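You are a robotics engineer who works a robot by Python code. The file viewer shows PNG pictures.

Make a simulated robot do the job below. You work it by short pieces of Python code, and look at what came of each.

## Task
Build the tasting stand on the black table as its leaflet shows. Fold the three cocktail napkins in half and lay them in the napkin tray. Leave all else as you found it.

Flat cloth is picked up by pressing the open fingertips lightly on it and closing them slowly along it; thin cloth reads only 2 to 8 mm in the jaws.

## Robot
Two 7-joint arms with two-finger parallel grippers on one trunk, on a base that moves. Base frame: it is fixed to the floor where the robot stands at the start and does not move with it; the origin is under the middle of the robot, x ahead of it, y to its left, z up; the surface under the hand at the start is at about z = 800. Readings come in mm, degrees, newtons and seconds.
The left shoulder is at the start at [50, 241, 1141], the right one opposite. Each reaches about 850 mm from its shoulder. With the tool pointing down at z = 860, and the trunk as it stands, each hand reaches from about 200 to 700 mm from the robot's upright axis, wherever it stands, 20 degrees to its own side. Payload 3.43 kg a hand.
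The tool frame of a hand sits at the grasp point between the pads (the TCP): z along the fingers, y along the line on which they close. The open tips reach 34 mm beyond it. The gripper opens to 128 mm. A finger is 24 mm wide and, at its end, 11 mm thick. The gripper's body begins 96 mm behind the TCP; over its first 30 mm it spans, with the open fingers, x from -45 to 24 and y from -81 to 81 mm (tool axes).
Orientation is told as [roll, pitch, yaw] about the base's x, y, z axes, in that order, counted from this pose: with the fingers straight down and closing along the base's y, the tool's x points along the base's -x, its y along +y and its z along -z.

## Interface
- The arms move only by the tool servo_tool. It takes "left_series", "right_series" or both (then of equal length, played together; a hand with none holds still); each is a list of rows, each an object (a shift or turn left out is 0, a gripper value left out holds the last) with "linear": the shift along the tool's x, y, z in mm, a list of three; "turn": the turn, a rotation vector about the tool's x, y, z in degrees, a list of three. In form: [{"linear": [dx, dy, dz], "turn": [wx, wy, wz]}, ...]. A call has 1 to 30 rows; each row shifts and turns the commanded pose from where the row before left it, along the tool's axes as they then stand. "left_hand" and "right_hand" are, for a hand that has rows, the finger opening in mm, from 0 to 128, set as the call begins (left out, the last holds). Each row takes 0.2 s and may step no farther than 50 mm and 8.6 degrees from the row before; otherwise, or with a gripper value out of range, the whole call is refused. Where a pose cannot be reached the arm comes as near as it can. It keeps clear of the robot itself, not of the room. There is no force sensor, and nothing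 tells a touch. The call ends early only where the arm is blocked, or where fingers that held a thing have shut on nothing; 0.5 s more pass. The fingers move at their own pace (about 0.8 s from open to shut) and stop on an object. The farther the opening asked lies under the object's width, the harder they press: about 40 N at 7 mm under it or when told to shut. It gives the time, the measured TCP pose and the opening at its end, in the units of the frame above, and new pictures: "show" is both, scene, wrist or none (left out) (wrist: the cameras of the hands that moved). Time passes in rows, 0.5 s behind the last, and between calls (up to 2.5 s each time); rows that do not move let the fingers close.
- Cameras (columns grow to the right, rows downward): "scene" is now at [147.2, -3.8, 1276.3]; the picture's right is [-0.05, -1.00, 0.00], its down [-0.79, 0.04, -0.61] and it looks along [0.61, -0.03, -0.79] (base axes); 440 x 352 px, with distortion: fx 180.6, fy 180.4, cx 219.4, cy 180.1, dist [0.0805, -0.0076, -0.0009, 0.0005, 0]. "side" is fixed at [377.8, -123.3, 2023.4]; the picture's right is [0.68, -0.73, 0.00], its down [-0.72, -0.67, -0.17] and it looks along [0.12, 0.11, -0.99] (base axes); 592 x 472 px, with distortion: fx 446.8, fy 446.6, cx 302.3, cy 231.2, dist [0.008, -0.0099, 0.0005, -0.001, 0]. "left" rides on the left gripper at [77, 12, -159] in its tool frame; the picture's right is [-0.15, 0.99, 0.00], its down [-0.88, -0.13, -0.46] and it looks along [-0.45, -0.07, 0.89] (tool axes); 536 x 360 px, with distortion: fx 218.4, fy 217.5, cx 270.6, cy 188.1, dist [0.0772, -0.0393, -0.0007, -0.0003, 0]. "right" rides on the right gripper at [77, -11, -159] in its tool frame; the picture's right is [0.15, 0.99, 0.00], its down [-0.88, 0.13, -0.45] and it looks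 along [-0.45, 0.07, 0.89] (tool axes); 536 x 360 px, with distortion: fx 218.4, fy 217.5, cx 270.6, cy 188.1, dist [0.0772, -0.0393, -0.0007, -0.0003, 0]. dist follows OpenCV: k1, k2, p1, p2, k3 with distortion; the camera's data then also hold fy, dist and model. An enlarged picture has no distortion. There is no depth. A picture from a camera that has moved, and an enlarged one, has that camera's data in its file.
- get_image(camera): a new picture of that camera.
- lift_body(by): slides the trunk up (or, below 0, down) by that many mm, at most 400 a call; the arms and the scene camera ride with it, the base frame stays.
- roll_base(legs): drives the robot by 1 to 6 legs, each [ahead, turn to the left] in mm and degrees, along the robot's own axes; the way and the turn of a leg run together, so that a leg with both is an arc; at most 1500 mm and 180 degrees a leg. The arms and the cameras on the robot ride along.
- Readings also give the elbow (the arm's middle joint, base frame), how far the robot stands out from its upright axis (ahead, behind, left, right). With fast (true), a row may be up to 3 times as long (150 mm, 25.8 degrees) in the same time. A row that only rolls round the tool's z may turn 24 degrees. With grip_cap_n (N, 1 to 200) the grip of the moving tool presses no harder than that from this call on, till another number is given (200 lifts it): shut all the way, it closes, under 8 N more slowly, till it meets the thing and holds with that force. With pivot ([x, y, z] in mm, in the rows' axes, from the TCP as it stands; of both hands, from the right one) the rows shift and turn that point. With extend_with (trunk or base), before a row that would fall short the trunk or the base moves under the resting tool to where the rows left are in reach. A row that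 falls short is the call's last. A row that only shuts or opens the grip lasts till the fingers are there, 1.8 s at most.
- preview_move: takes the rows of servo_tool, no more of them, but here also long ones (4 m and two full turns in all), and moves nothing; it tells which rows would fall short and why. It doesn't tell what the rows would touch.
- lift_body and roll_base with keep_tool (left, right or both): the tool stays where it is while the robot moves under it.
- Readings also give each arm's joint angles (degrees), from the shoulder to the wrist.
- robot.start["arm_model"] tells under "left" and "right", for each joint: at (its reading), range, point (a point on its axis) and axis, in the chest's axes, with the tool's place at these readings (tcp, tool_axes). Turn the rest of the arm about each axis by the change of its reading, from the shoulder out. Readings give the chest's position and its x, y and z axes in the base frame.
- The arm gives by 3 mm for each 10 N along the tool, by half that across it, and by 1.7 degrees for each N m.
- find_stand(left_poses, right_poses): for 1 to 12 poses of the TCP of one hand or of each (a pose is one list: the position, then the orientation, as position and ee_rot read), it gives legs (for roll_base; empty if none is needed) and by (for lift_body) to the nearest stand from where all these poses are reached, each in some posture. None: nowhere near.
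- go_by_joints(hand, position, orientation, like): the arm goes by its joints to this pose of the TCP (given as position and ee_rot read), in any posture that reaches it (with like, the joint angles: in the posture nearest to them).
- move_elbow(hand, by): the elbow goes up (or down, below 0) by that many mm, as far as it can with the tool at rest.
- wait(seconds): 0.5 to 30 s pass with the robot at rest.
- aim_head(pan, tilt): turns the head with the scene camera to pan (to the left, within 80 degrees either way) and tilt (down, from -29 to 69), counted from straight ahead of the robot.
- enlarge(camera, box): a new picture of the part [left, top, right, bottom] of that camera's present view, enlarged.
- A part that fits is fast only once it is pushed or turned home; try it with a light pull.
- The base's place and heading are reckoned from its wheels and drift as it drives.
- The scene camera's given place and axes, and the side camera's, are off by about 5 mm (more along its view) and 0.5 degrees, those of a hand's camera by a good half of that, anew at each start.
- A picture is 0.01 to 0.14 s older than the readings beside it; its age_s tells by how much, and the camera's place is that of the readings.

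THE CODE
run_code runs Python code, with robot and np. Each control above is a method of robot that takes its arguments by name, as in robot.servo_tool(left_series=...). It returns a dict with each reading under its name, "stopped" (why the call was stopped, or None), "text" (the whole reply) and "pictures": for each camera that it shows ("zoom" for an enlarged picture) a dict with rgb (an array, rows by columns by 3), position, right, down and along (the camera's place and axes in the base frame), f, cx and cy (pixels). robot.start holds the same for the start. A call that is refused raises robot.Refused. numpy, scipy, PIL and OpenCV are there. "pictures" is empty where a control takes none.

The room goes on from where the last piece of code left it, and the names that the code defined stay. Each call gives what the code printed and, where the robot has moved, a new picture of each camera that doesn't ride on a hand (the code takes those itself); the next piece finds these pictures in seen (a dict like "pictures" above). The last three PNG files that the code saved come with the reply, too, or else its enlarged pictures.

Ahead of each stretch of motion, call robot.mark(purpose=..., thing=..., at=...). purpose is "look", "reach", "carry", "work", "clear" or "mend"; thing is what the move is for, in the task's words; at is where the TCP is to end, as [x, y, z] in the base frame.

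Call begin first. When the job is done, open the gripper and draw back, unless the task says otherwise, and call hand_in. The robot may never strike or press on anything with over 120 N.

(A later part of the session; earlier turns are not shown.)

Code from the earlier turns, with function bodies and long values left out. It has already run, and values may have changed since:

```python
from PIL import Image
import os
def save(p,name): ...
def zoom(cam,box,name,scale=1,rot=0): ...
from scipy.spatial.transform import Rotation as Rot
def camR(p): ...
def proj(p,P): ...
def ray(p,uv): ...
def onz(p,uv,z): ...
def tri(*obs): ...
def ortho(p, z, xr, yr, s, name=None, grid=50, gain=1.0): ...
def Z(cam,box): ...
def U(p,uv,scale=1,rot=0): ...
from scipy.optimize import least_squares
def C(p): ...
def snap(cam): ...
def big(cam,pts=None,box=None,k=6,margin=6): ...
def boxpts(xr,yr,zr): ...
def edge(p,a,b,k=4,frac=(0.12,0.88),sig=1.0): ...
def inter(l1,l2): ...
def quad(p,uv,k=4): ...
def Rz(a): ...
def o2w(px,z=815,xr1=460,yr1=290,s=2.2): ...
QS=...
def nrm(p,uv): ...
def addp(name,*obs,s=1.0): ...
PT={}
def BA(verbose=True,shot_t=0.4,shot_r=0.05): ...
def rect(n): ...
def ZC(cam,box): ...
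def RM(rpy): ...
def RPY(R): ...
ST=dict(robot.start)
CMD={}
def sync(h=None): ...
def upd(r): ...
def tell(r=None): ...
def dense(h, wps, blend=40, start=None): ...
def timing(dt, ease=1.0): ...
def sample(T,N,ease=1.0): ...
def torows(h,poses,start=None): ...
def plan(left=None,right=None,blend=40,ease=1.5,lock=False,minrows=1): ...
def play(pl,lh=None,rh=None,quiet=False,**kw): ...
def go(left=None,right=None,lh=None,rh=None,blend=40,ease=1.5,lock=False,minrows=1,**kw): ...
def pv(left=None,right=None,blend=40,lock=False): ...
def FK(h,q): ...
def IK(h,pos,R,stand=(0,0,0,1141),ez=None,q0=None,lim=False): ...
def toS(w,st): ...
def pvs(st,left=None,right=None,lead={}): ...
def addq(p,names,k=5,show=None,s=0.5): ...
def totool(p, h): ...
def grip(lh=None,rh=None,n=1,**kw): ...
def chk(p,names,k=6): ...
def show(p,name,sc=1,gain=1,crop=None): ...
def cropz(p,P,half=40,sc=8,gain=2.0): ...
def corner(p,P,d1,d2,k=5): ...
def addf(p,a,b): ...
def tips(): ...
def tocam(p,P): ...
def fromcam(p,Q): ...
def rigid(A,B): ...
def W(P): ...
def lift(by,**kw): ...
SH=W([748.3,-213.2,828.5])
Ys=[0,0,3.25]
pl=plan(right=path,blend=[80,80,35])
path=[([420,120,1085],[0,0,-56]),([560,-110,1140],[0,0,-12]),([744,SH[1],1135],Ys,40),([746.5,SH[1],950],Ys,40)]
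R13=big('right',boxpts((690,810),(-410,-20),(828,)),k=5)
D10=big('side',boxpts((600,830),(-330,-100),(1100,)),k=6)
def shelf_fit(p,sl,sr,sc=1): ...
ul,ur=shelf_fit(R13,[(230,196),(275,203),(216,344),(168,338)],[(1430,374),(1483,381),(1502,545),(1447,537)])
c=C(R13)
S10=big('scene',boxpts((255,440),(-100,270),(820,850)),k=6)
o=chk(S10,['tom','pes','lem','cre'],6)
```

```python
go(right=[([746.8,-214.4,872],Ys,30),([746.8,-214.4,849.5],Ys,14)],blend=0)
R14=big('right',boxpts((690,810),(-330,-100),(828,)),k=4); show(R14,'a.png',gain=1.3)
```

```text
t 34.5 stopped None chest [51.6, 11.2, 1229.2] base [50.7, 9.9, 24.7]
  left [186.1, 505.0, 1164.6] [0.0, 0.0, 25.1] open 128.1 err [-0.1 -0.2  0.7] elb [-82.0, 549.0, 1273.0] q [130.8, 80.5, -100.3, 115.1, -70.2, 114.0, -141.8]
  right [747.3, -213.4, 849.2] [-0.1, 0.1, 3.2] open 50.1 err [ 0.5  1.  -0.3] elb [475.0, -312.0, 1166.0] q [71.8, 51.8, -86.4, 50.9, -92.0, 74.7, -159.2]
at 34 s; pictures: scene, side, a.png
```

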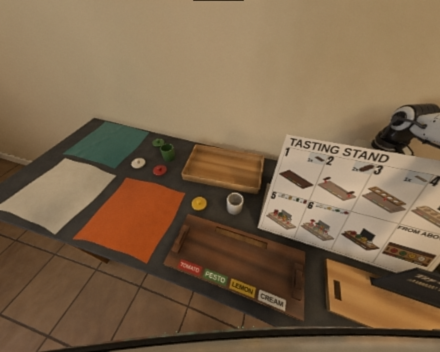

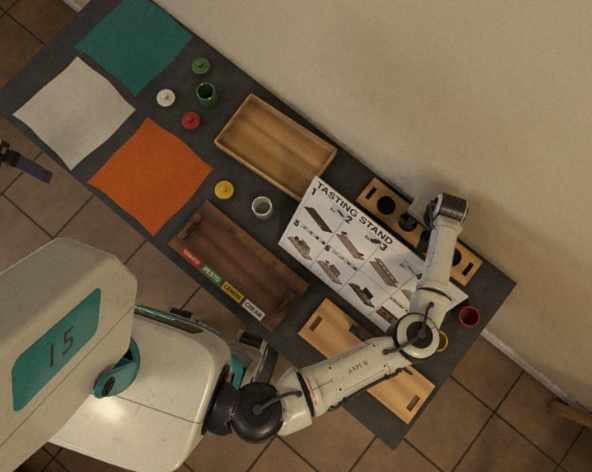

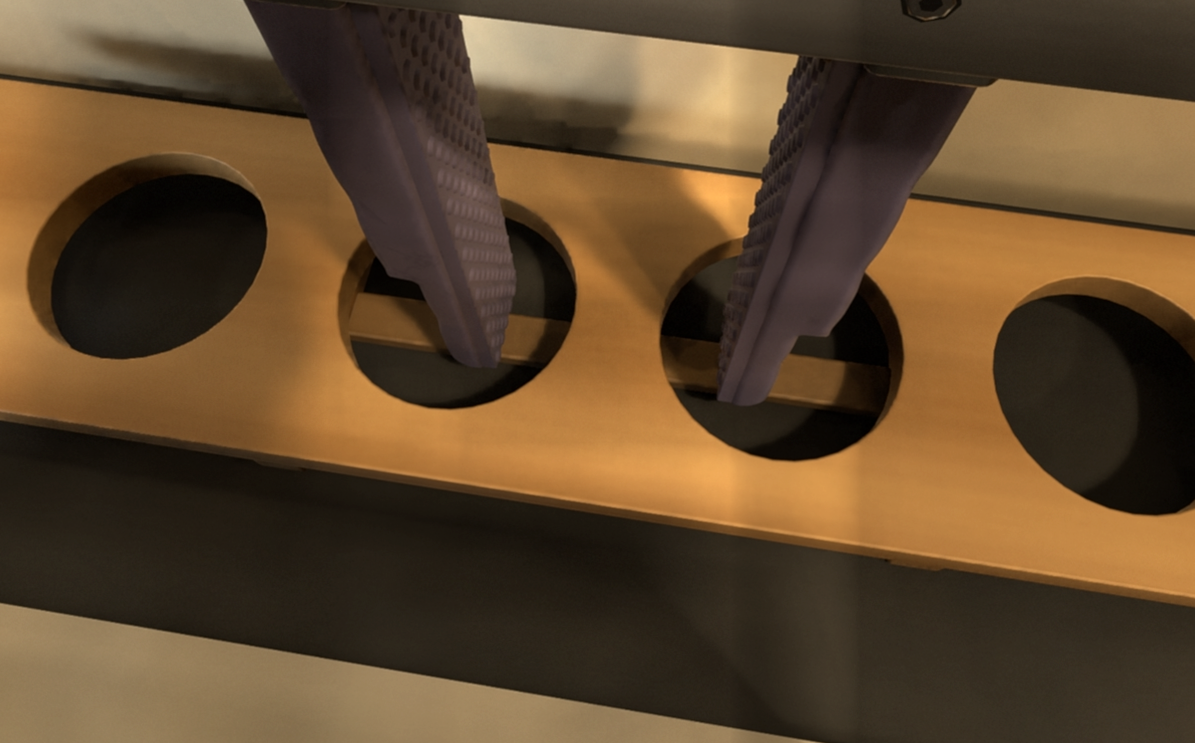

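```python
grip(rh=10)
R15=big('right',boxpts((690,810),(-410,-20),(828,)),k=4); show(R15,'a.png',gain=1.3); G3=(np.array(ST['right_position']),RM(ST['right_ee_rot']))
```

```text
t 35.2 stopped None chest [51.5, 11.2, 1229.2] base [50.7, 9.9, 24.7]
  left [186.1, 505.0, 1164.6] [0.0, 0.0, 25.1] open 128.1 err [-0.1 -0.2  0.7] elb [-82.0, 549.0, 1273.0] q [130.8, 80.5, -100.3, 115.1, -70.2, 114.0, -141.8]
  right [747.3, -213.6, 849.8] [-0.1, 0.0, 3.1] open 19.8 err [0.5 0.8 0.3] elb [475.0, -313.0, 1166.0] q [71.8, 51.9, -86.4, 51.0, -92.1, 74.7, -159.0]
at 35 s; pictures: scene, side
```

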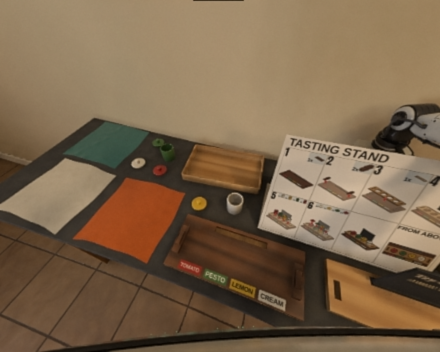

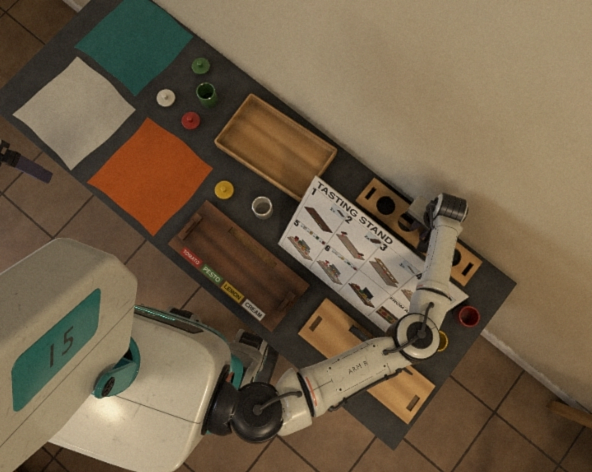

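```python
print(R15['rgb'].shape, os.getcwd())
show(R15,'shelf_in_hand.png',gain=1.3)
```

```text
(893, 2018, 3) /workdir/runs/start0
at 35 s; pictures: none, as the robot has not moved
```

```python
def show(p,name,sc=1,gain=1,crop=None):
    im=Image.fromarray(np.clip(p['rgb']*float(gain),0,255).astype(np.uint8))
    if p['cam'] in('left','right'): im=im.rotate(180)
    if crop: im=im.crop(crop)
    if max(im.size)*sc>1950: sc=np.floor(1950/max(im.size)*20)/20; print('shown at scale',sc)
    if sc!=1: im=im.resize((int(round(im.width*sc)),int(round(im.height*sc))),Image.LANCZOS)
    im.save(name)
show(R15,'a.png',0.9,gain=1.3)
```

```text
at 35 s; pictures: a.png
```

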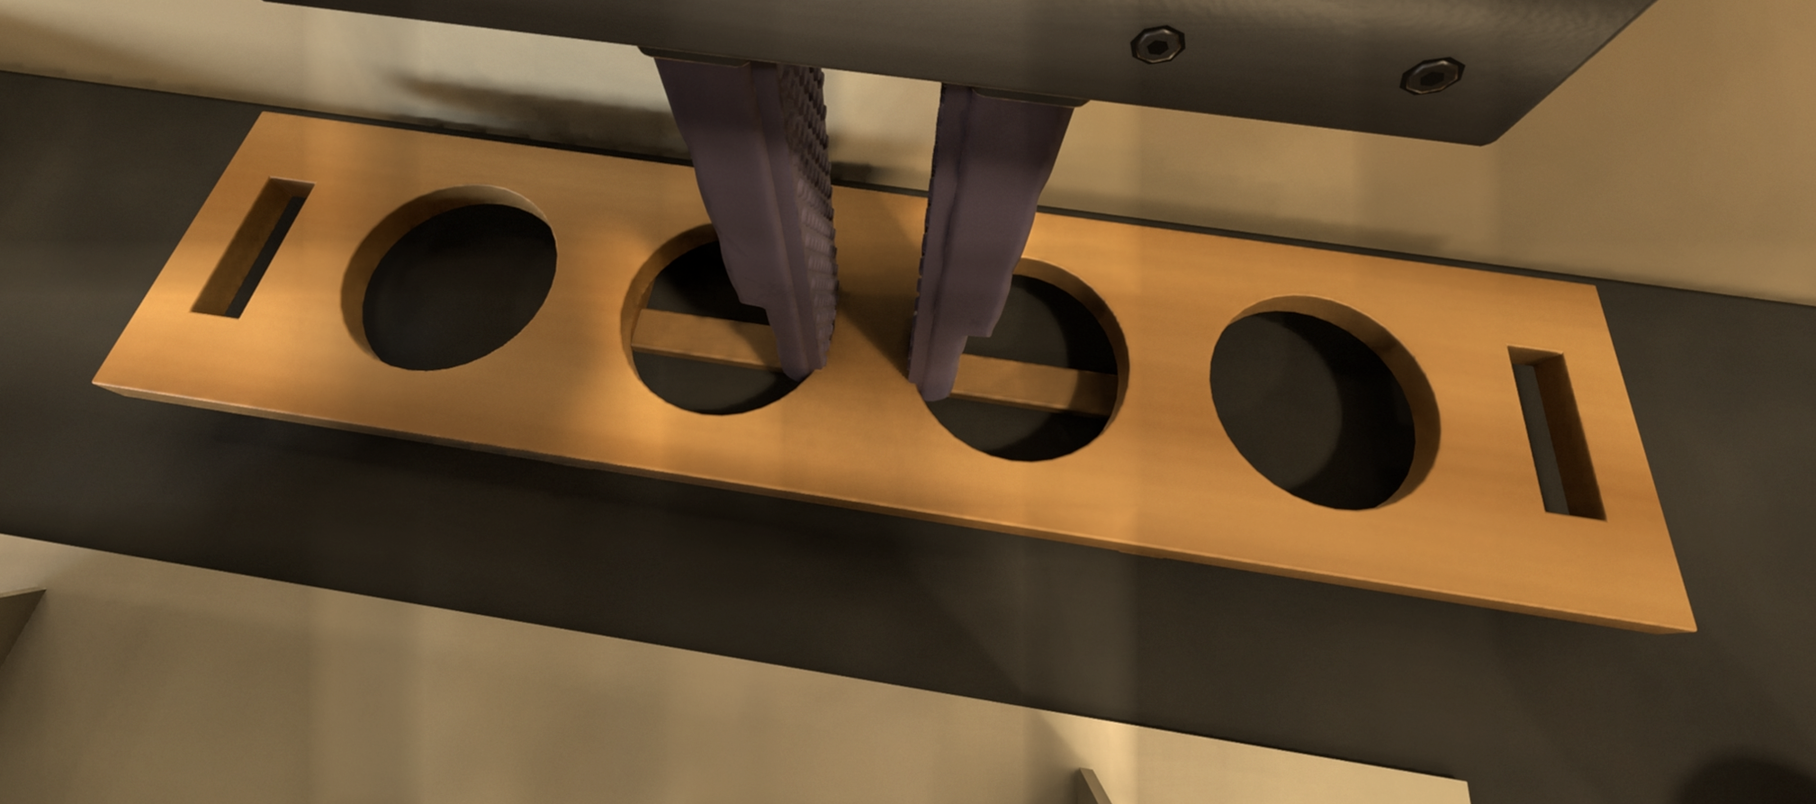

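```python
SLm=np.array([[20.55,164.7+6.6,0],[20.55,164.7-6.6,0],[-20.55,164.7-6.6,0],[-20.55,164.7+6.6,0],[20.55,-164.7+6.6,0],[20.55,-164.7-6.6,0],[-20.55,-164.7-6.6,0],[-20.55,-164.7+6.6,0]])
def pnp(p,M,uv,x0):
    c=C(p)
    f=lambda x:(proj(c,M@Rot.from_euler('xyz',x[3:],degrees=True).as_matrix().T+x[:3])-uv).ravel()
    s=least_squares(f,x0); print('pose',s.x.round(2),'rms px %.2f'%np.sqrt((s.fun**2).mean())); return s.x
ul,ur=shelf_fit(R15,[(270,178),(314,184),(239,317),(190,311)],[(1507,346),(1563,353),(1607,520),(1545,512)],0.9)
x=pnp(R15,SLm,np.vstack([ul,ur]),[747,-214,828,0,0,3.2]); SHc=tocam(R15,SLm@Rot.from_euler('xyz',x[3:],degrees=True).as_matrix().T+x[:3])
print('in tool',G3[1].T@(x[:3]-G3[0]))
mid=W((rect('slotL')[0]+rect('slotR')[0])/2); print(mid)
path=[([746.8,-214.4,1140],Ys,36),([500,-90,1140],Ys,42),([400,20,1060],Ys,42),([mid[0]-1,mid[1],940],Ys,42),([mid[0]-1,mid[1],893],Ys,25)]
pv(right=path+[([mid[0]-1,mid[1],860],Ys)])
for p,R in plan(right=path,blend=[40,60,60,25])['right']: print(p.round(0),end=' ')
```

```text
pose [ 7.4616e+02 -2.1339e+02  8.2784e+02 -1.1000e-01 -4.4000e-01  3.2200e+00] rms px 0.25
in tool [ 1.1228335   0.31108149 21.96227945]
[341.325206    83.69240661 819.485     ]
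26 rows: every row is in reach
[ 747. -214.  861.] [ 747. -214.  893.] [ 747. -214.  927.] [ 747. -214.  962.] [ 747. -214.  996.] [ 747. -214. 1031.] [ 747. -214. 1065.] [ 747. -214. 1100.] [ 736. -209. 1132.] [ 702. -192. 1140.] [ 666. -174. 1140.] [ 630. -156. 1140.] [ 594. -137. 1140.] [ 558. -119. 1140.] [ 523. -100. 1137.] [ 491.  -77. 1128.] [ 465.  -51. 1112.] [ 441.  -25. 1093.] [4.180e+02 1.000e+00 1.072e+03] [ 397.   24. 1046.] [ 378.   43. 1016.] [362.  60. 984.] [346.  77. 951.] [341.  83. 923.] [340.  84. 901.] [340.  84. 893.]
at 35 s; pictures: scene, side
```

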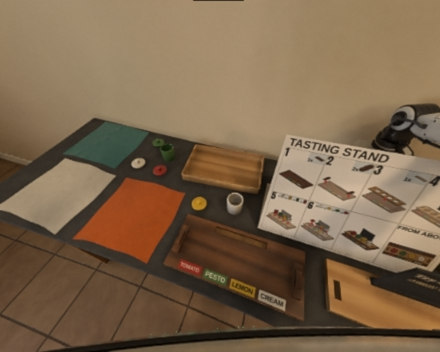

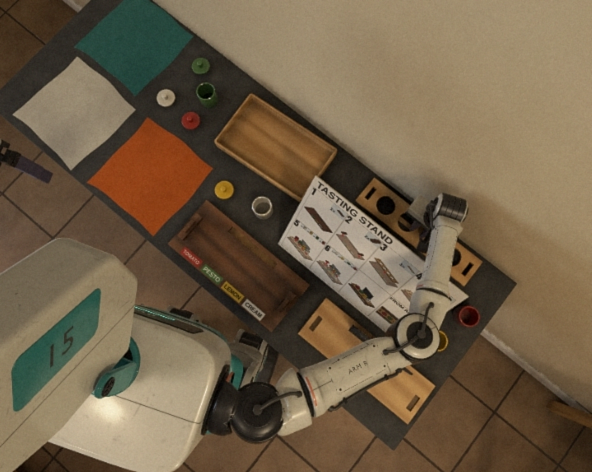

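```python
np.set_printoptions(suppress=True,precision=2,linewidth=160)
robot.mark(purpose='carry',thing='shelf with four holes of the tasting stand',at=[342,83.5,868])
path=[([746.8,-214.4,1140],Ys,36),([500,-90,1140],Ys,42),([400,20,1060],Ys,42),([341.6,83.3,940],[0,0,3.3],42),([341.6,83.3,888],[0,0,3.3],25)]
go(right=path,blend=[40,60,60,25])
R16=big('right',boxpts((262,400),(-110,280),(820,866)),k=4); show(R16,'a.png',0.9,gain=1.3)
S11=big('scene',boxpts((255,440),(-110,280),(820,866)),k=6); show(S11,'b.png',1.5,gain=1.5)
```

```text
t 40.8 stopped None chest [51.6, 11.2, 1228.9] base [50.7, 9.9, 24.7]
  left [186.2, 505.0, 1164.7] [0.0, 0.0, 25.1] open 128.1 err [ 0.  -0.2  0.8] elb [-82.0, 549.0, 1272.0] q [130.9, 80.5, -100.3, 115.0, -70.2, 114.0, -141.8]
  right [341.7, 83.4, 888.5] [-0.1, 0.2, 3.2] open 19.8 err [0.1 0.1 0.5] elb [504.0, -165.0, 1173.0] q [79.8, 24.3, -102.2, 123.7, -106.7, 81.7, -56.6]
shown at scale 0.85
at 41 s; pictures: scene, side, a.png, b.png
```

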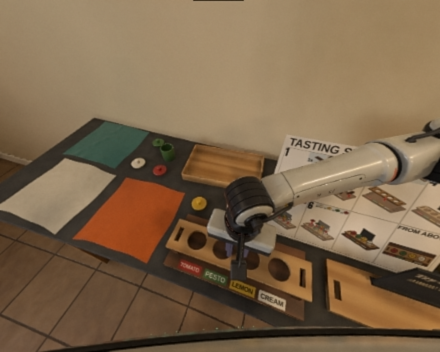

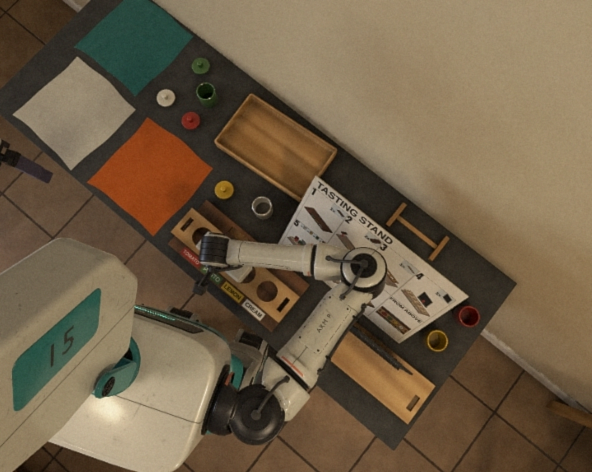

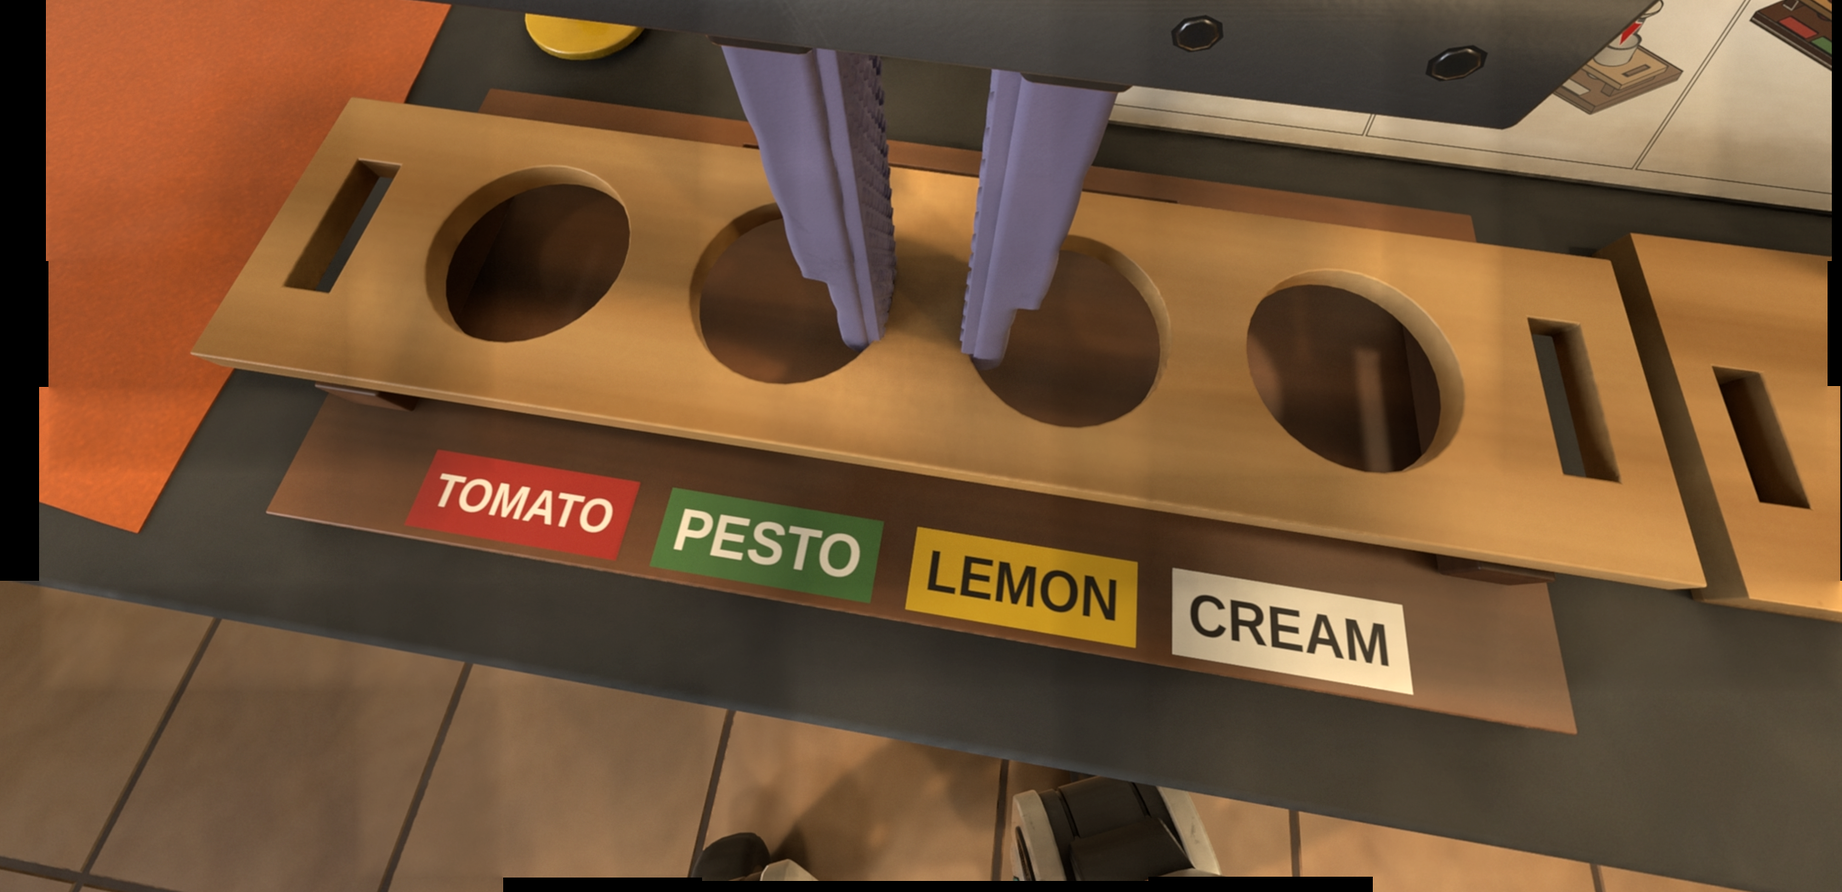

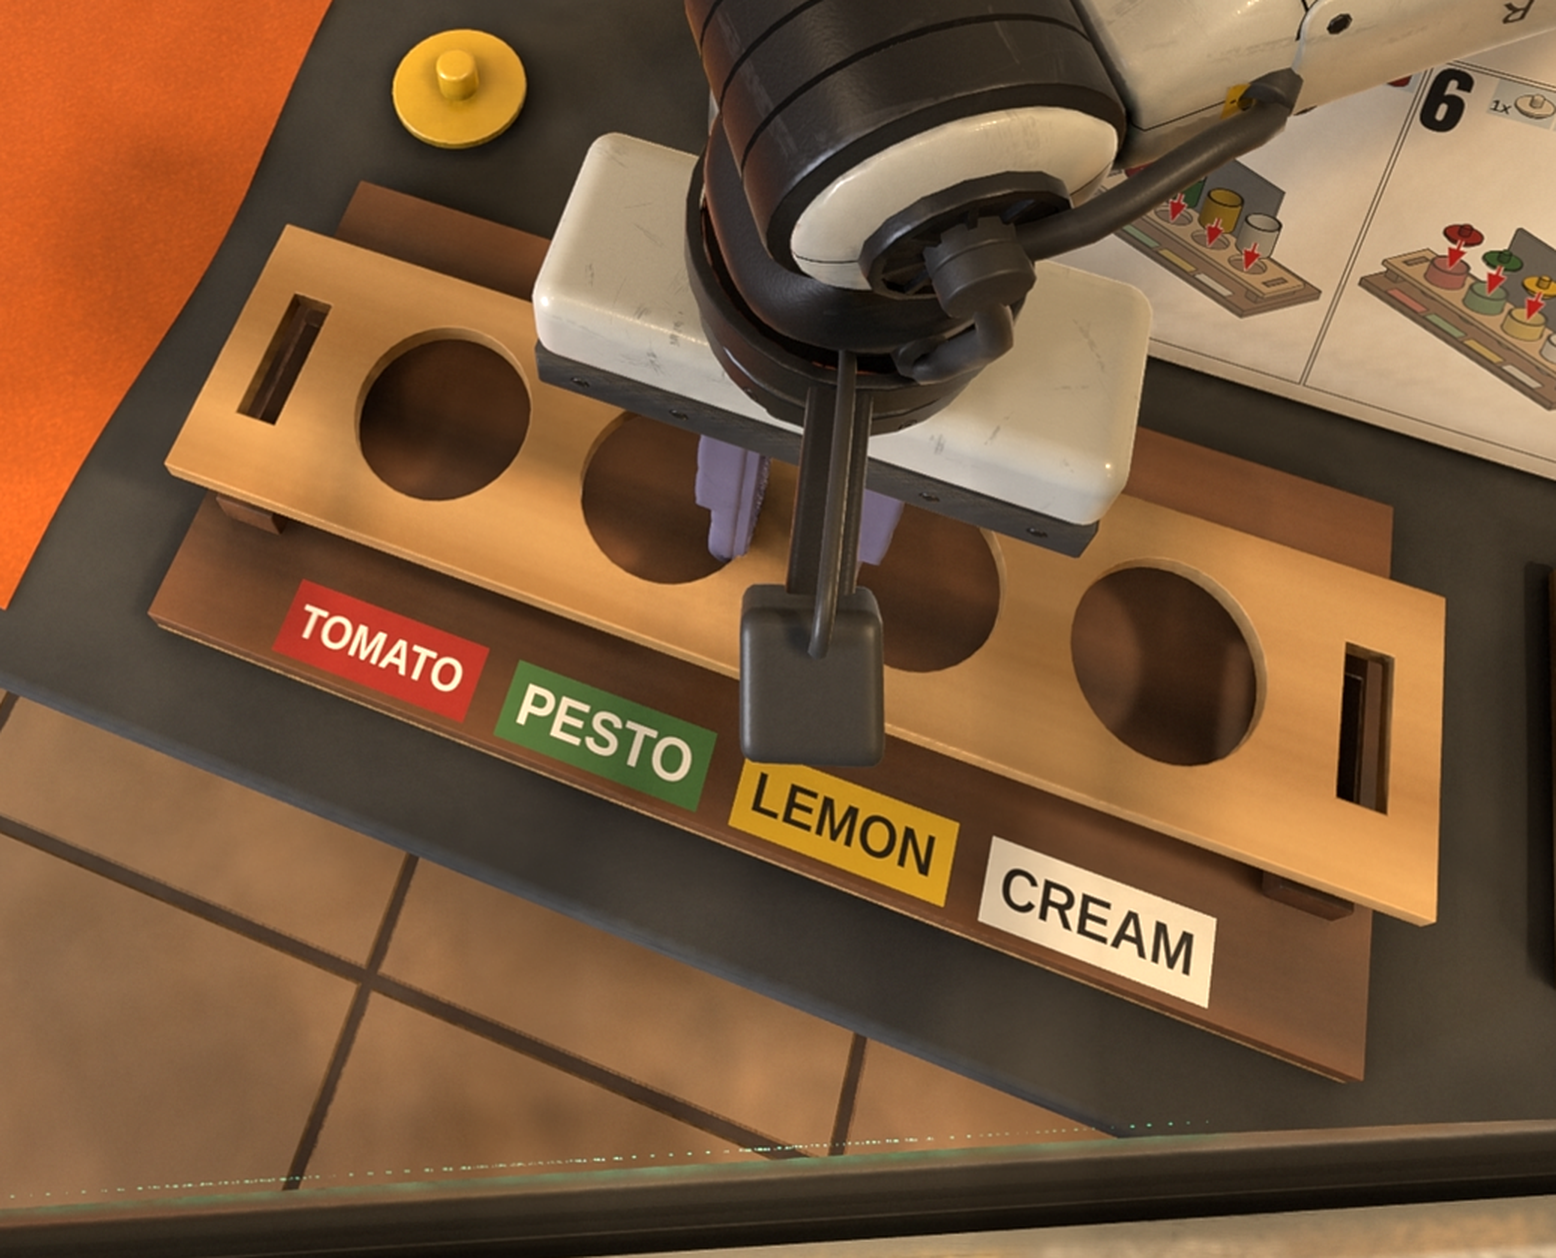

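```python
LAB=['tom','pes','lem','cre']
BC=(rect('slotL')[0]+rect('slotR')[0])/2; d_=rect('slotL')[0]-rect('slotR')[0]; BY=np.arctan2(-d_[0],d_[1])
BM={n:(np.array([PT[n+str(i)] for i in range(4)])-BC)@Rz(BY) for n in QS}
for n in BM: BM[n][:,2]=0
print({n:BM[n].mean(0) for n in BM})
def basefit(p,names,x0,k=6,dof6=True):
    M=np.vstack([BM[n] for n in names]); R=Rot.from_euler('xyz',x0[3:],degrees=True).as_matrix()
    uv=np.vstack([quad(p,quad(p,proj(C(p),BM[n]@R.T+x0[:3]),k),1.5) for n in names])
    c=C(p); 
    s=least_squares(lambda x:(proj(c,M@Rz(np.radians(x[3])).T+x[:3])-uv).ravel(),np.r_[x0[:3],x0[5]]); print('base 4dof',s.x,'rms %.2f'%np.sqrt((s.fun**2).mean()))
    if dof6: pnp(p,M,uv,x0)
    return s.x
xb0=np.r_[mid,0,0,3.3]
xb=basefit(R16,LAB,xb0)
uv=proj(C(R16),fromcam(R16,SHc)); uv2=np.vstack([quad(R16,uv[:4],3),quad(R16,uv[4:],3)]); print((uv2-uv).round(1).tolist())
xs=pnp(R16,SLm,uv2,[341,83,866,0,0,3.2])
basefit(S11,['tom','pes','cre'],xb0)
uv=proj(C(S11),fromcam(R16,SHc)); uv2=np.vstack([quad(S11,uv[:4],3),quad(S11,uv[4:],3)]); pnp(S11,SLm,uv2,[341,83,866,0,0,3.2])
```

```text
{'slotL': array([ -0.  , 164.72,   0.  ]), 'slotR': array([   0.  , -164.73,    0.  ]), 'slotS': array([64.93,  0.12,  0.  ]), 'tom': array([-60.8 , 110.82,   0.  ]), 'pes': array([-60.81,  36.93,   0.  ]), 'lem': array([-60.8 , -36.95,   0.  ]), 'cre': array([ -60.8 , -110.86,    0.  ])}
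base 4dof [340.76  83.44 819.03   3.25] rms 0.17
pose [340.76  83.45 819.16  -0.03  -0.13   3.25] rms px 0.16
[[1.2, -0.5], [0.1, -0.7], [-0.1, -0.5], [0.4, -0.7], [0.6, 0.6], [-0.0, 0.5], [-0.2, 1.0], [0.7, 0.6]]
pose [340.59  83.67 866.5   -0.14  -0.31   3.34] rms px 0.33
base 4dof [341.72  83.9  819.57   3.28] rms 0.10
pose [341.71  83.88 819.95   0.13  -0.34   3.3 ] rms px 0.08
pose [341.47  83.9  867.25  -0.1   -0.21   3.34] rms px 0.16
at 41 s; pictures: none, as the robot has not moved
```

```python
robot.mark(purpose='work',thing='shelf, seat on the posts',at=[341.8,83.2,868])
go(right=[([341.8,83.2,864],[0.1,0,3.25],6)],ease=1)
R17=big('right',boxpts((262,400),(-110,280),(820,850)),k=4); show(R17,'a.png',0.8,gain=1.3)
S12=big('scene',boxpts((255,440),(-110,280),(820,850)),k=6); show(S12,'b.png',1.3,gain=1.5)
xb=basefit(R17,LAB,xb0,dof6=False)
```

```text
t 42.3 stopped None chest [51.2, 10.9, 1229.1] base [50.7, 9.9, 24.7]
  left [185.8, 504.7, 1164.7] [0.0, 0.0, 25.1] open 128.1 err [-0.4 -0.5  0.8] elb [-82.0, 549.0, 1272.0] q [130.8, 80.5, -100.3, 115.1, -70.2, 113.9, -141.8]
  right [342.1, 83.8, 868.9] [-0.1, 0.2, 3.2] open 19.8 err [0.3 0.6 4.9] elb [501.0, -165.0, 1162.0] q [77.7, 24.0, -104.1, 121.9, -109.6, 80.2, -57.2]
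base 4dof [340.77  83.26 819.17   3.26] rms 0.21
at 42 s; pictures: scene, side, a.png, b.png
```

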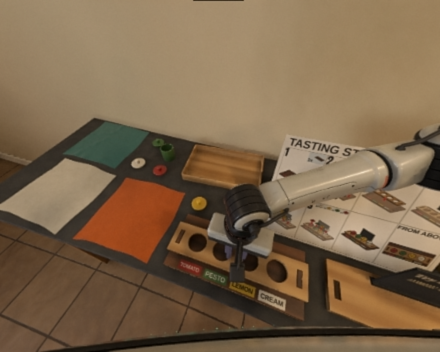

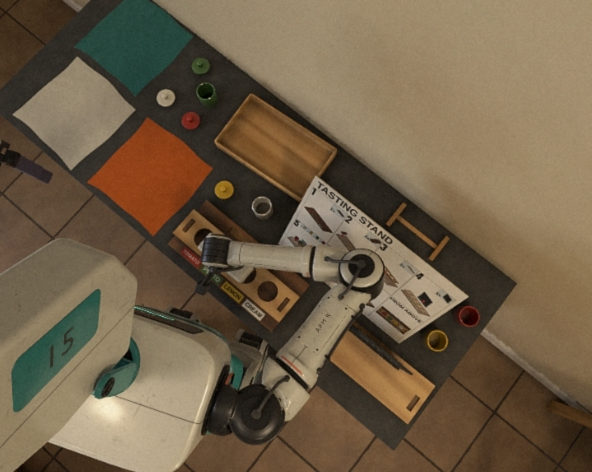

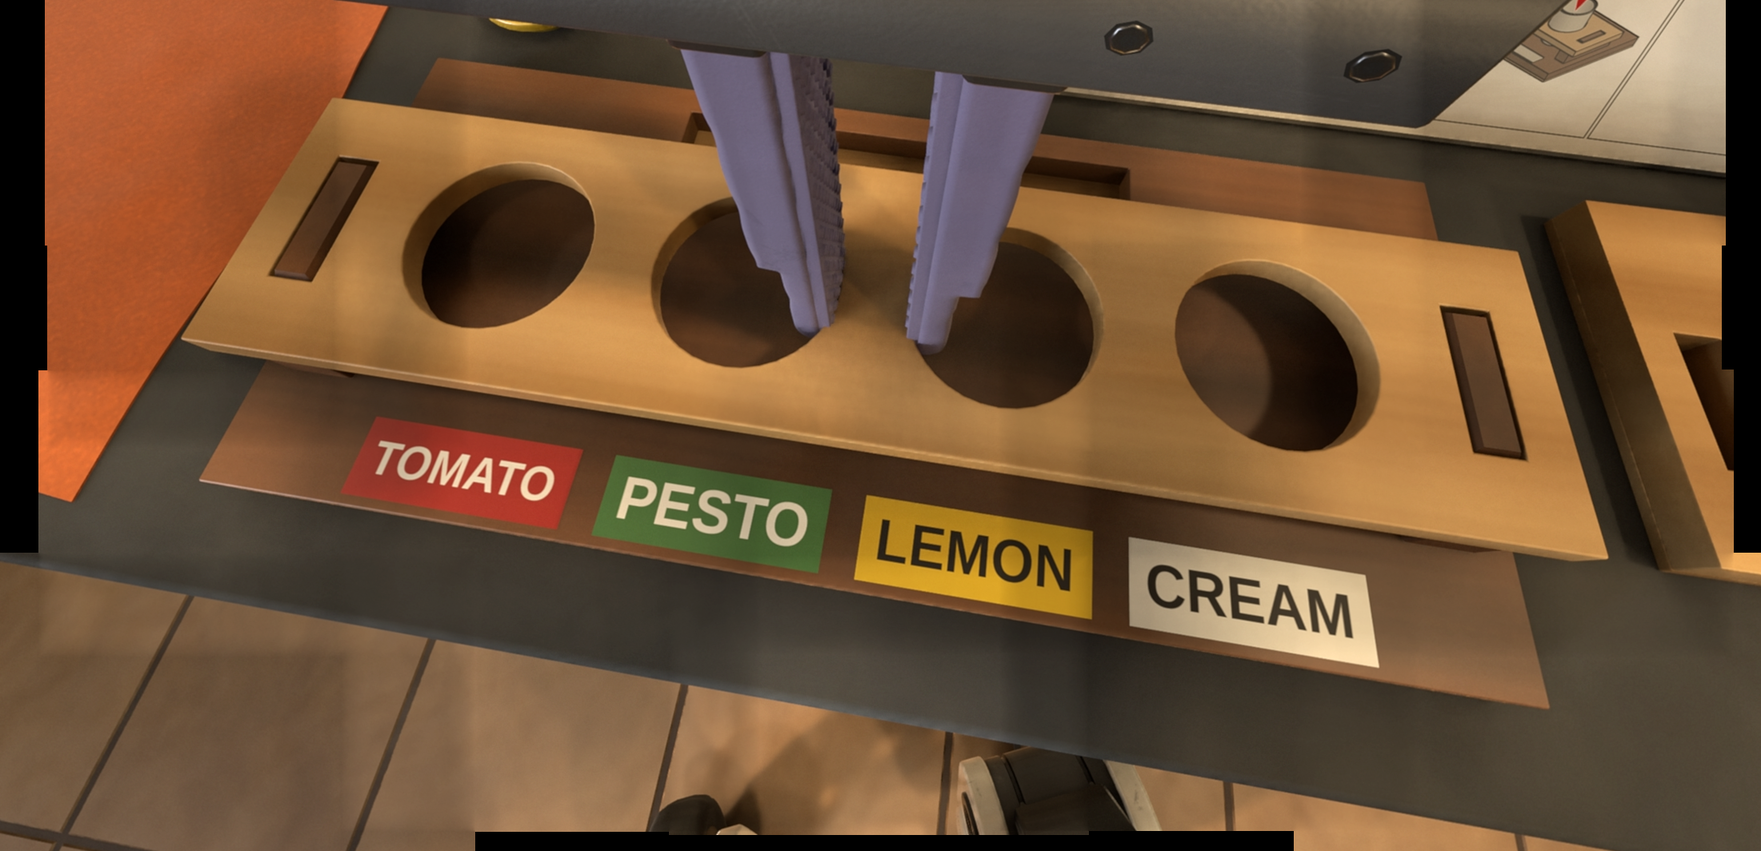

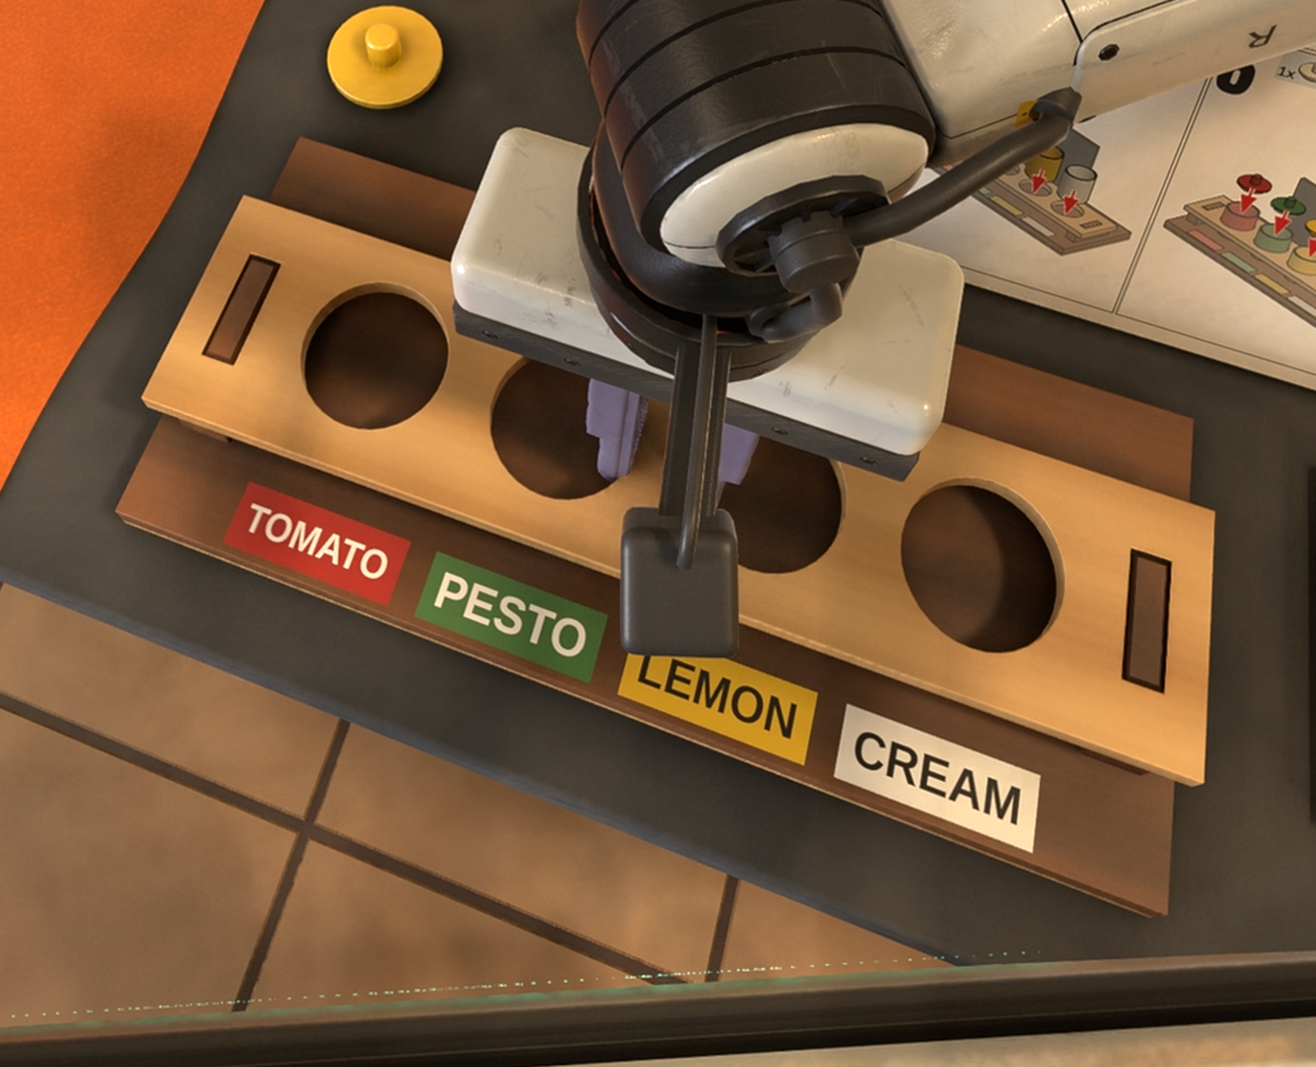

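```python
robot.mark(purpose='clear',thing='shelf',at=[342,83,930])
play({'right':[(np.array([341.8,83.2,868.5]),RM([0.1,0,3.25]))]},rh=44,quiet=True)
SG=W([436.0,-331.7,955.5]); print(SG)
robot.mark(purpose='reach',thing='sign of the tasting stand',at=[SG[0],SG[1],960])
Yg=[0,0,-85.85]
path=[([342,83,945],[0,0,3.25],35),([385,-110,1020],[0,0,-42]),([SG[0],SG[1],1025],Yg),([SG[0],SG[1],1000],Yg,25)]
pv(right=path+[([SG[0],SG[1],959],Yg)])
go(right=path,blend=[35,80,15])
R18=big('right',boxpts((410,460),(-420,-245),(820,956)),k=4); show(R18,'a.png',gain=1.8)
```

```text
[ 433.56 -332.05  955.5 ]
17 rows: right hand would fall short: row 7, 8, 9 (row 7: joint 4 at its end (1 is at the shoulder); short by 13.0 mm and 3.0 degrees; another posture of the arm reaches the last pose; with extend_with the robot looks for a place from which the rows are in reach)
t 44.9 stopped None chest [51.7, 11.7, 1228.3] base [50.7, 9.9, 24.7]
  left [186.1, 505.5, 1164.3] [-0.1, 0.0, 25.1] open 128.1 err [-0.1  0.3  0.4] elb [-82.0, 549.0, 1272.0] q [130.9, 80.5, -100.3, 114.9, -70.1, 114.1, -141.8]
  right [372.0, -40.6, 994.3] [-0.2, 0.3, -26.3] open 43.8 err [-61.6 291.5  -5.7] elb [478.1, -323.0, 1233.0] q [91.4, 54.8, -90.9, 143.9, -89.1, 89.4, -39.5]
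at 45 s; pictures: scene, side, a.png
```

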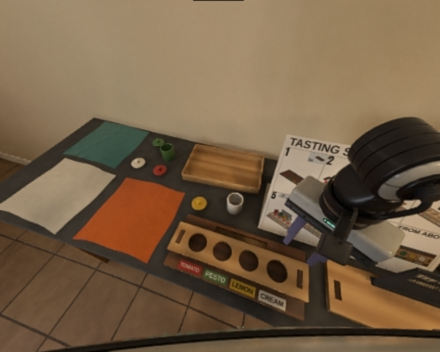

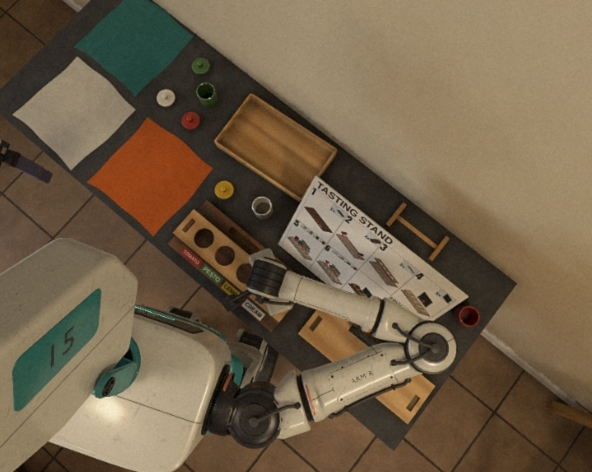

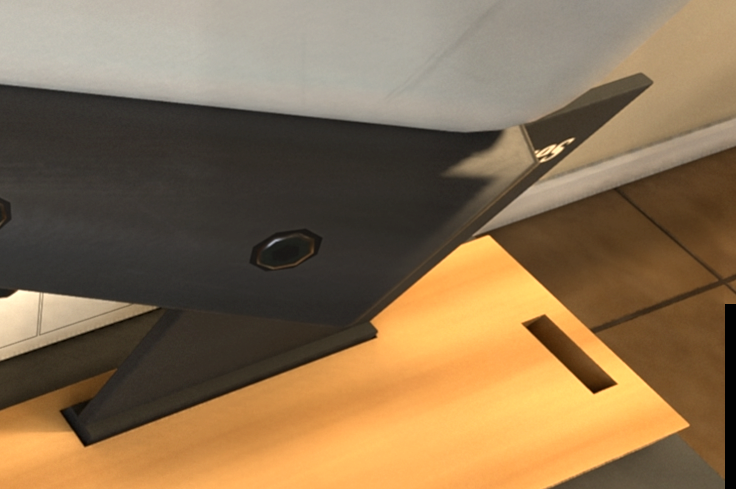

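```python
sync('right')
def go(left=None,right=None,lh=None,rh=None,blend=40,ease=1.5,lock=False,minrows=1,force=False,**kw):
    pl=plan(left,right,blend,ease,lock,minrows); args={}
    for h in pl:
        ps=pl[h]
        if len(ps)>30: ps=[ps[i] for i in np.linspace(0,len(ps)-1,30).round().astype(int)]
        args[h+'_series']=torows(h,ps)
    t=robot.preview_move(**args)['text']
    if 'every row is in reach' not in t and not force: raise RuntimeError(t)
    r=play(pl,lh,rh,**kw)
    if 'short' in r['text']: print([l for l in r['text'].split('\n') if 'short' in l])
    return r
path=[([452,-130,1020],[0,0,-48]),([458,-245,1025],[0,0,-72]),([SG[0],SG[1],1020],Yg),([SG[0],SG[1],1000],Yg,25)]
go(right=path,blend=[50,50,12])
R18=big('right',boxpts((410,460),(-420,-245),(820,956)),k=4); show(R18,'a.png',gain=1.8)
```

```text
t 47.4 stopped None chest [51.6, 11.3, 1232.3] base [50.7, 9.9, 24.7]
  left [186.2, 505.1, 1164.3] [-0.1, 0.0, 25.1] open 128.1 err [ 0.  -0.1  0.4] elb [-84.0, 548.0, 1274.0] q [130.8, 80.8, -100.8, 115.4, -70.5, 113.5, -141.8]
  right [434.0, -332.4, 1001.4] [0.0, -0.3, -85.9] open 43.8 err [ 0.4 -0.3  1.4] elb [183.0, -496.0, 1217.0] q [95.9, 121.7, -92.4, 133.8, -90.7, 94.1, -56.9]
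at 47 s; pictures: scene, side, a.png
```

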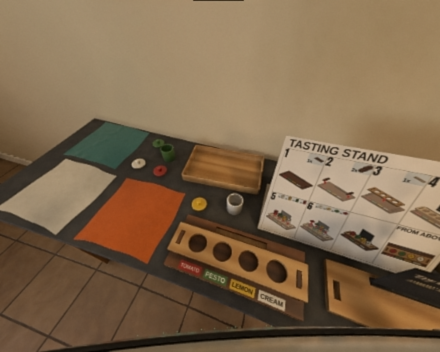

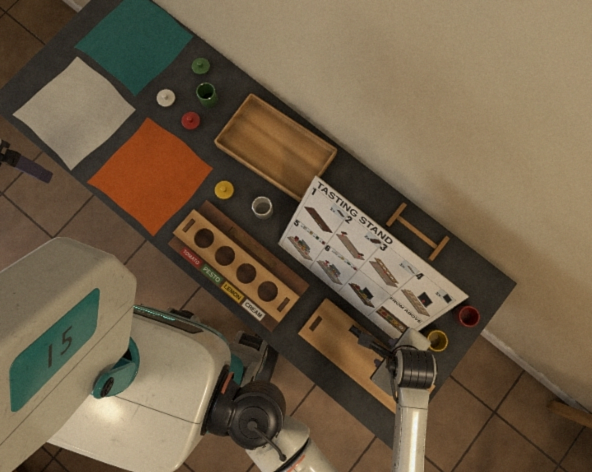

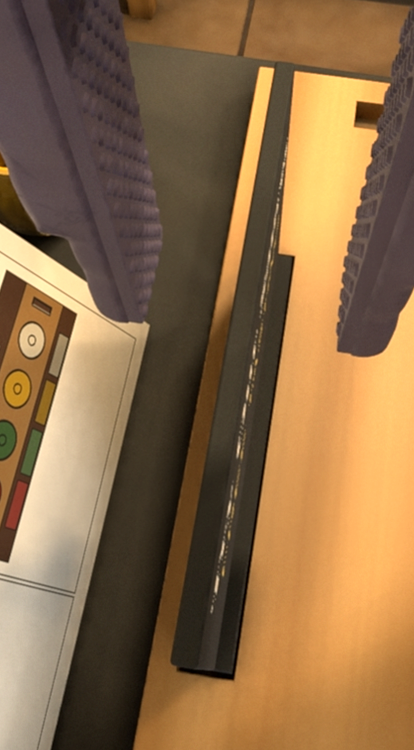

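```python
Q=np.array([onz(C(R18),U(R18,x,1,180)[1],955.5) for x in [(172,665),(275,62),(294,63),(195,668)]]); print(Q,Q.mean(0))
e=(Q[0]+Q[3]-Q[1]-Q[2])/2; print(np.linalg.norm(e),np.degrees(np.arctan2(-e[0],e[1])))
R18b=big('right',boxpts((415,445),(-275,-240),(820,956)),k=6); show(R18b,'a.png',2,gain=2.5)
```

```text
[[ 430.42 -251.7   955.5 ]
 [ 441.83 -409.43  955.5 ]
 [ 436.36 -410.32  955.5 ]
 [ 425.6  -252.22  955.5 ]] [ 433.55 -330.92  955.5 ]
158.31044334555776 4.013723955025835
at 47 s; pictures: a.png
```

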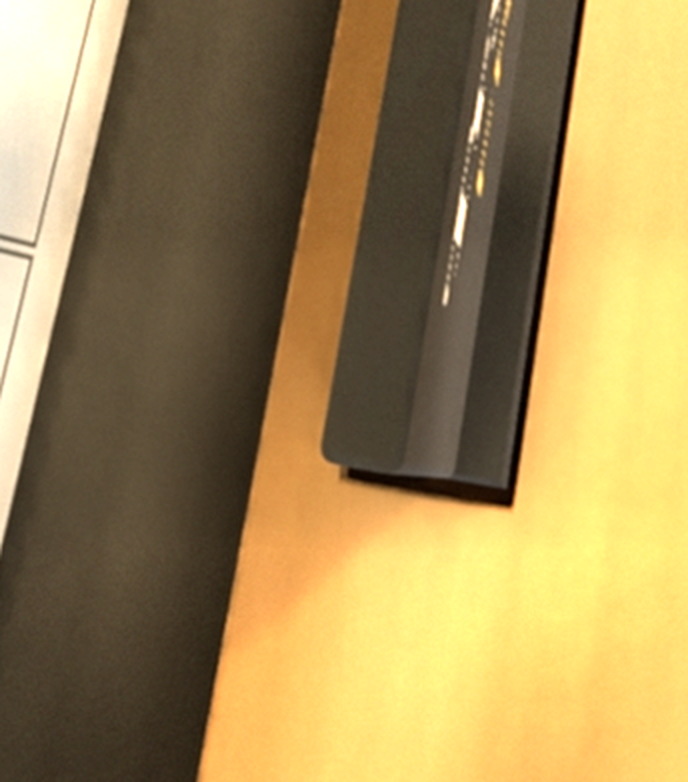

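```python
go(right=[([433.6,-331.7,957],[0.0,0.2,-85.85],22)],rh=30,quiet=True)
grip(rh=0)
R19=big('right',boxpts((410,460),(-420,-245),(820,956)),k=5); show(R19,'a.png',gain=2); G4=(np.array(ST['right_position']),RM(ST['right_ee_rot']))
```

```text
t 49.4 stopped None chest [51.7, 11.2, 1232.3] base [50.7, 9.9, 24.7]
  left [186.2, 505.0, 1164.6] [0.0, 0.0, 25.1] open 128.1 err [ 0.  -0.2  0.7] elb [-83.0, 548.0, 1275.0] q [130.8, 80.8, -100.8, 115.4, -70.5, 113.5, -141.8]
  right [434.0, -332.3, 958.3] [-0.1, 0.1, -86.0] open 5.1 err [ 0.4 -0.6  1.3] elb [184.0, -496.0, 1222.0] q [92.5, 121.5, -100.1, 133.0, -96.3, 85.1, -57.1]
at 49 s; pictures: scene, side, a.png
```

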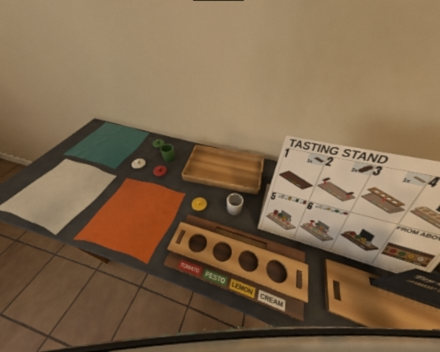

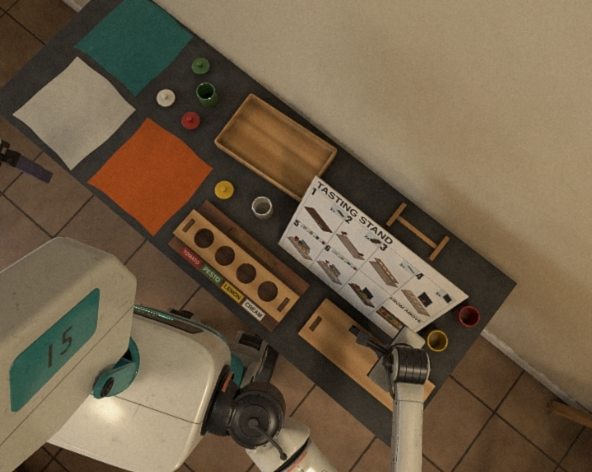

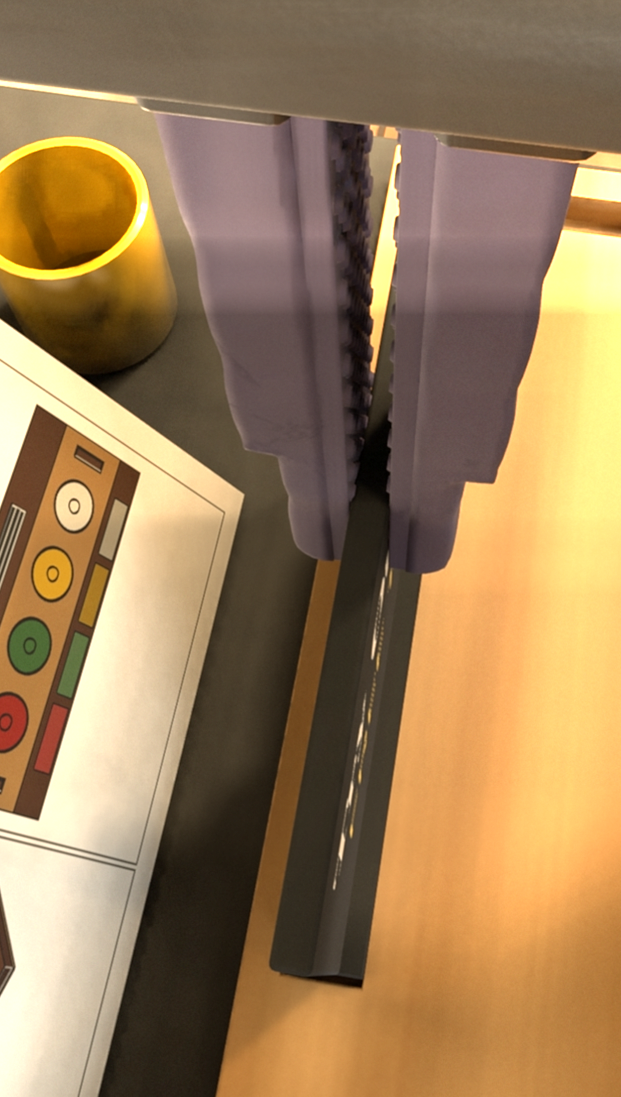

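```python
robot.mark(purpose='carry',thing='sign of the tasting stand',at=[406,87.5,958])
Yh=[0,0.2,-86.65]
path=[([433.6,-331.7,1000],[0,0.2,-85.85],22),([456,-240,1000],[0,0.2,-86]),([452,-110,1000],Yh),([406.0,88,1000],Yh),([406.0,88,977],Yh,18)]
go(right=path,blend=[18,50,50,15])
R20=big('right',boxpts((300,440),(100,270),(820,976)),k=5); show(R20,'a.png',gain=2)
S13=big('scene',boxpts((255,440),(-110,280),(820,860)),k=6); show(S13,'b.png',1.5,gain=2)
L1=big('left',boxpts((385,425),(0,180),(810,850)),k=6); show(L1,'c.png',3,gain=2)
```

```text
t 52.6 stopped None chest [51.6, 11.4, 1232.3] base [50.7, 9.9, 24.7]
  left [186.1, 505.2, 1164.3] [-0.1, 0.0, 25.1] open 128.1 err [-0.1  0.   0.4] elb [-83.0, 548.0, 1275.0] q [130.8, 80.8, -100.8, 115.4, -70.5, 113.5, -141.8]
  right [405.6, 88.6, 976.5] [-0.1, 0.1, -86.4] open 5.1 err [-0.4  0.6 -0.5] elb [509.0, -194.0, 1233.0] q [90.4, 30.0, -94.2, 119.0, -91.6, 86.2, 20.4]
shown at scale 2.95
at 53 s; pictures: scene, side, a.png, b.png, c.png
```

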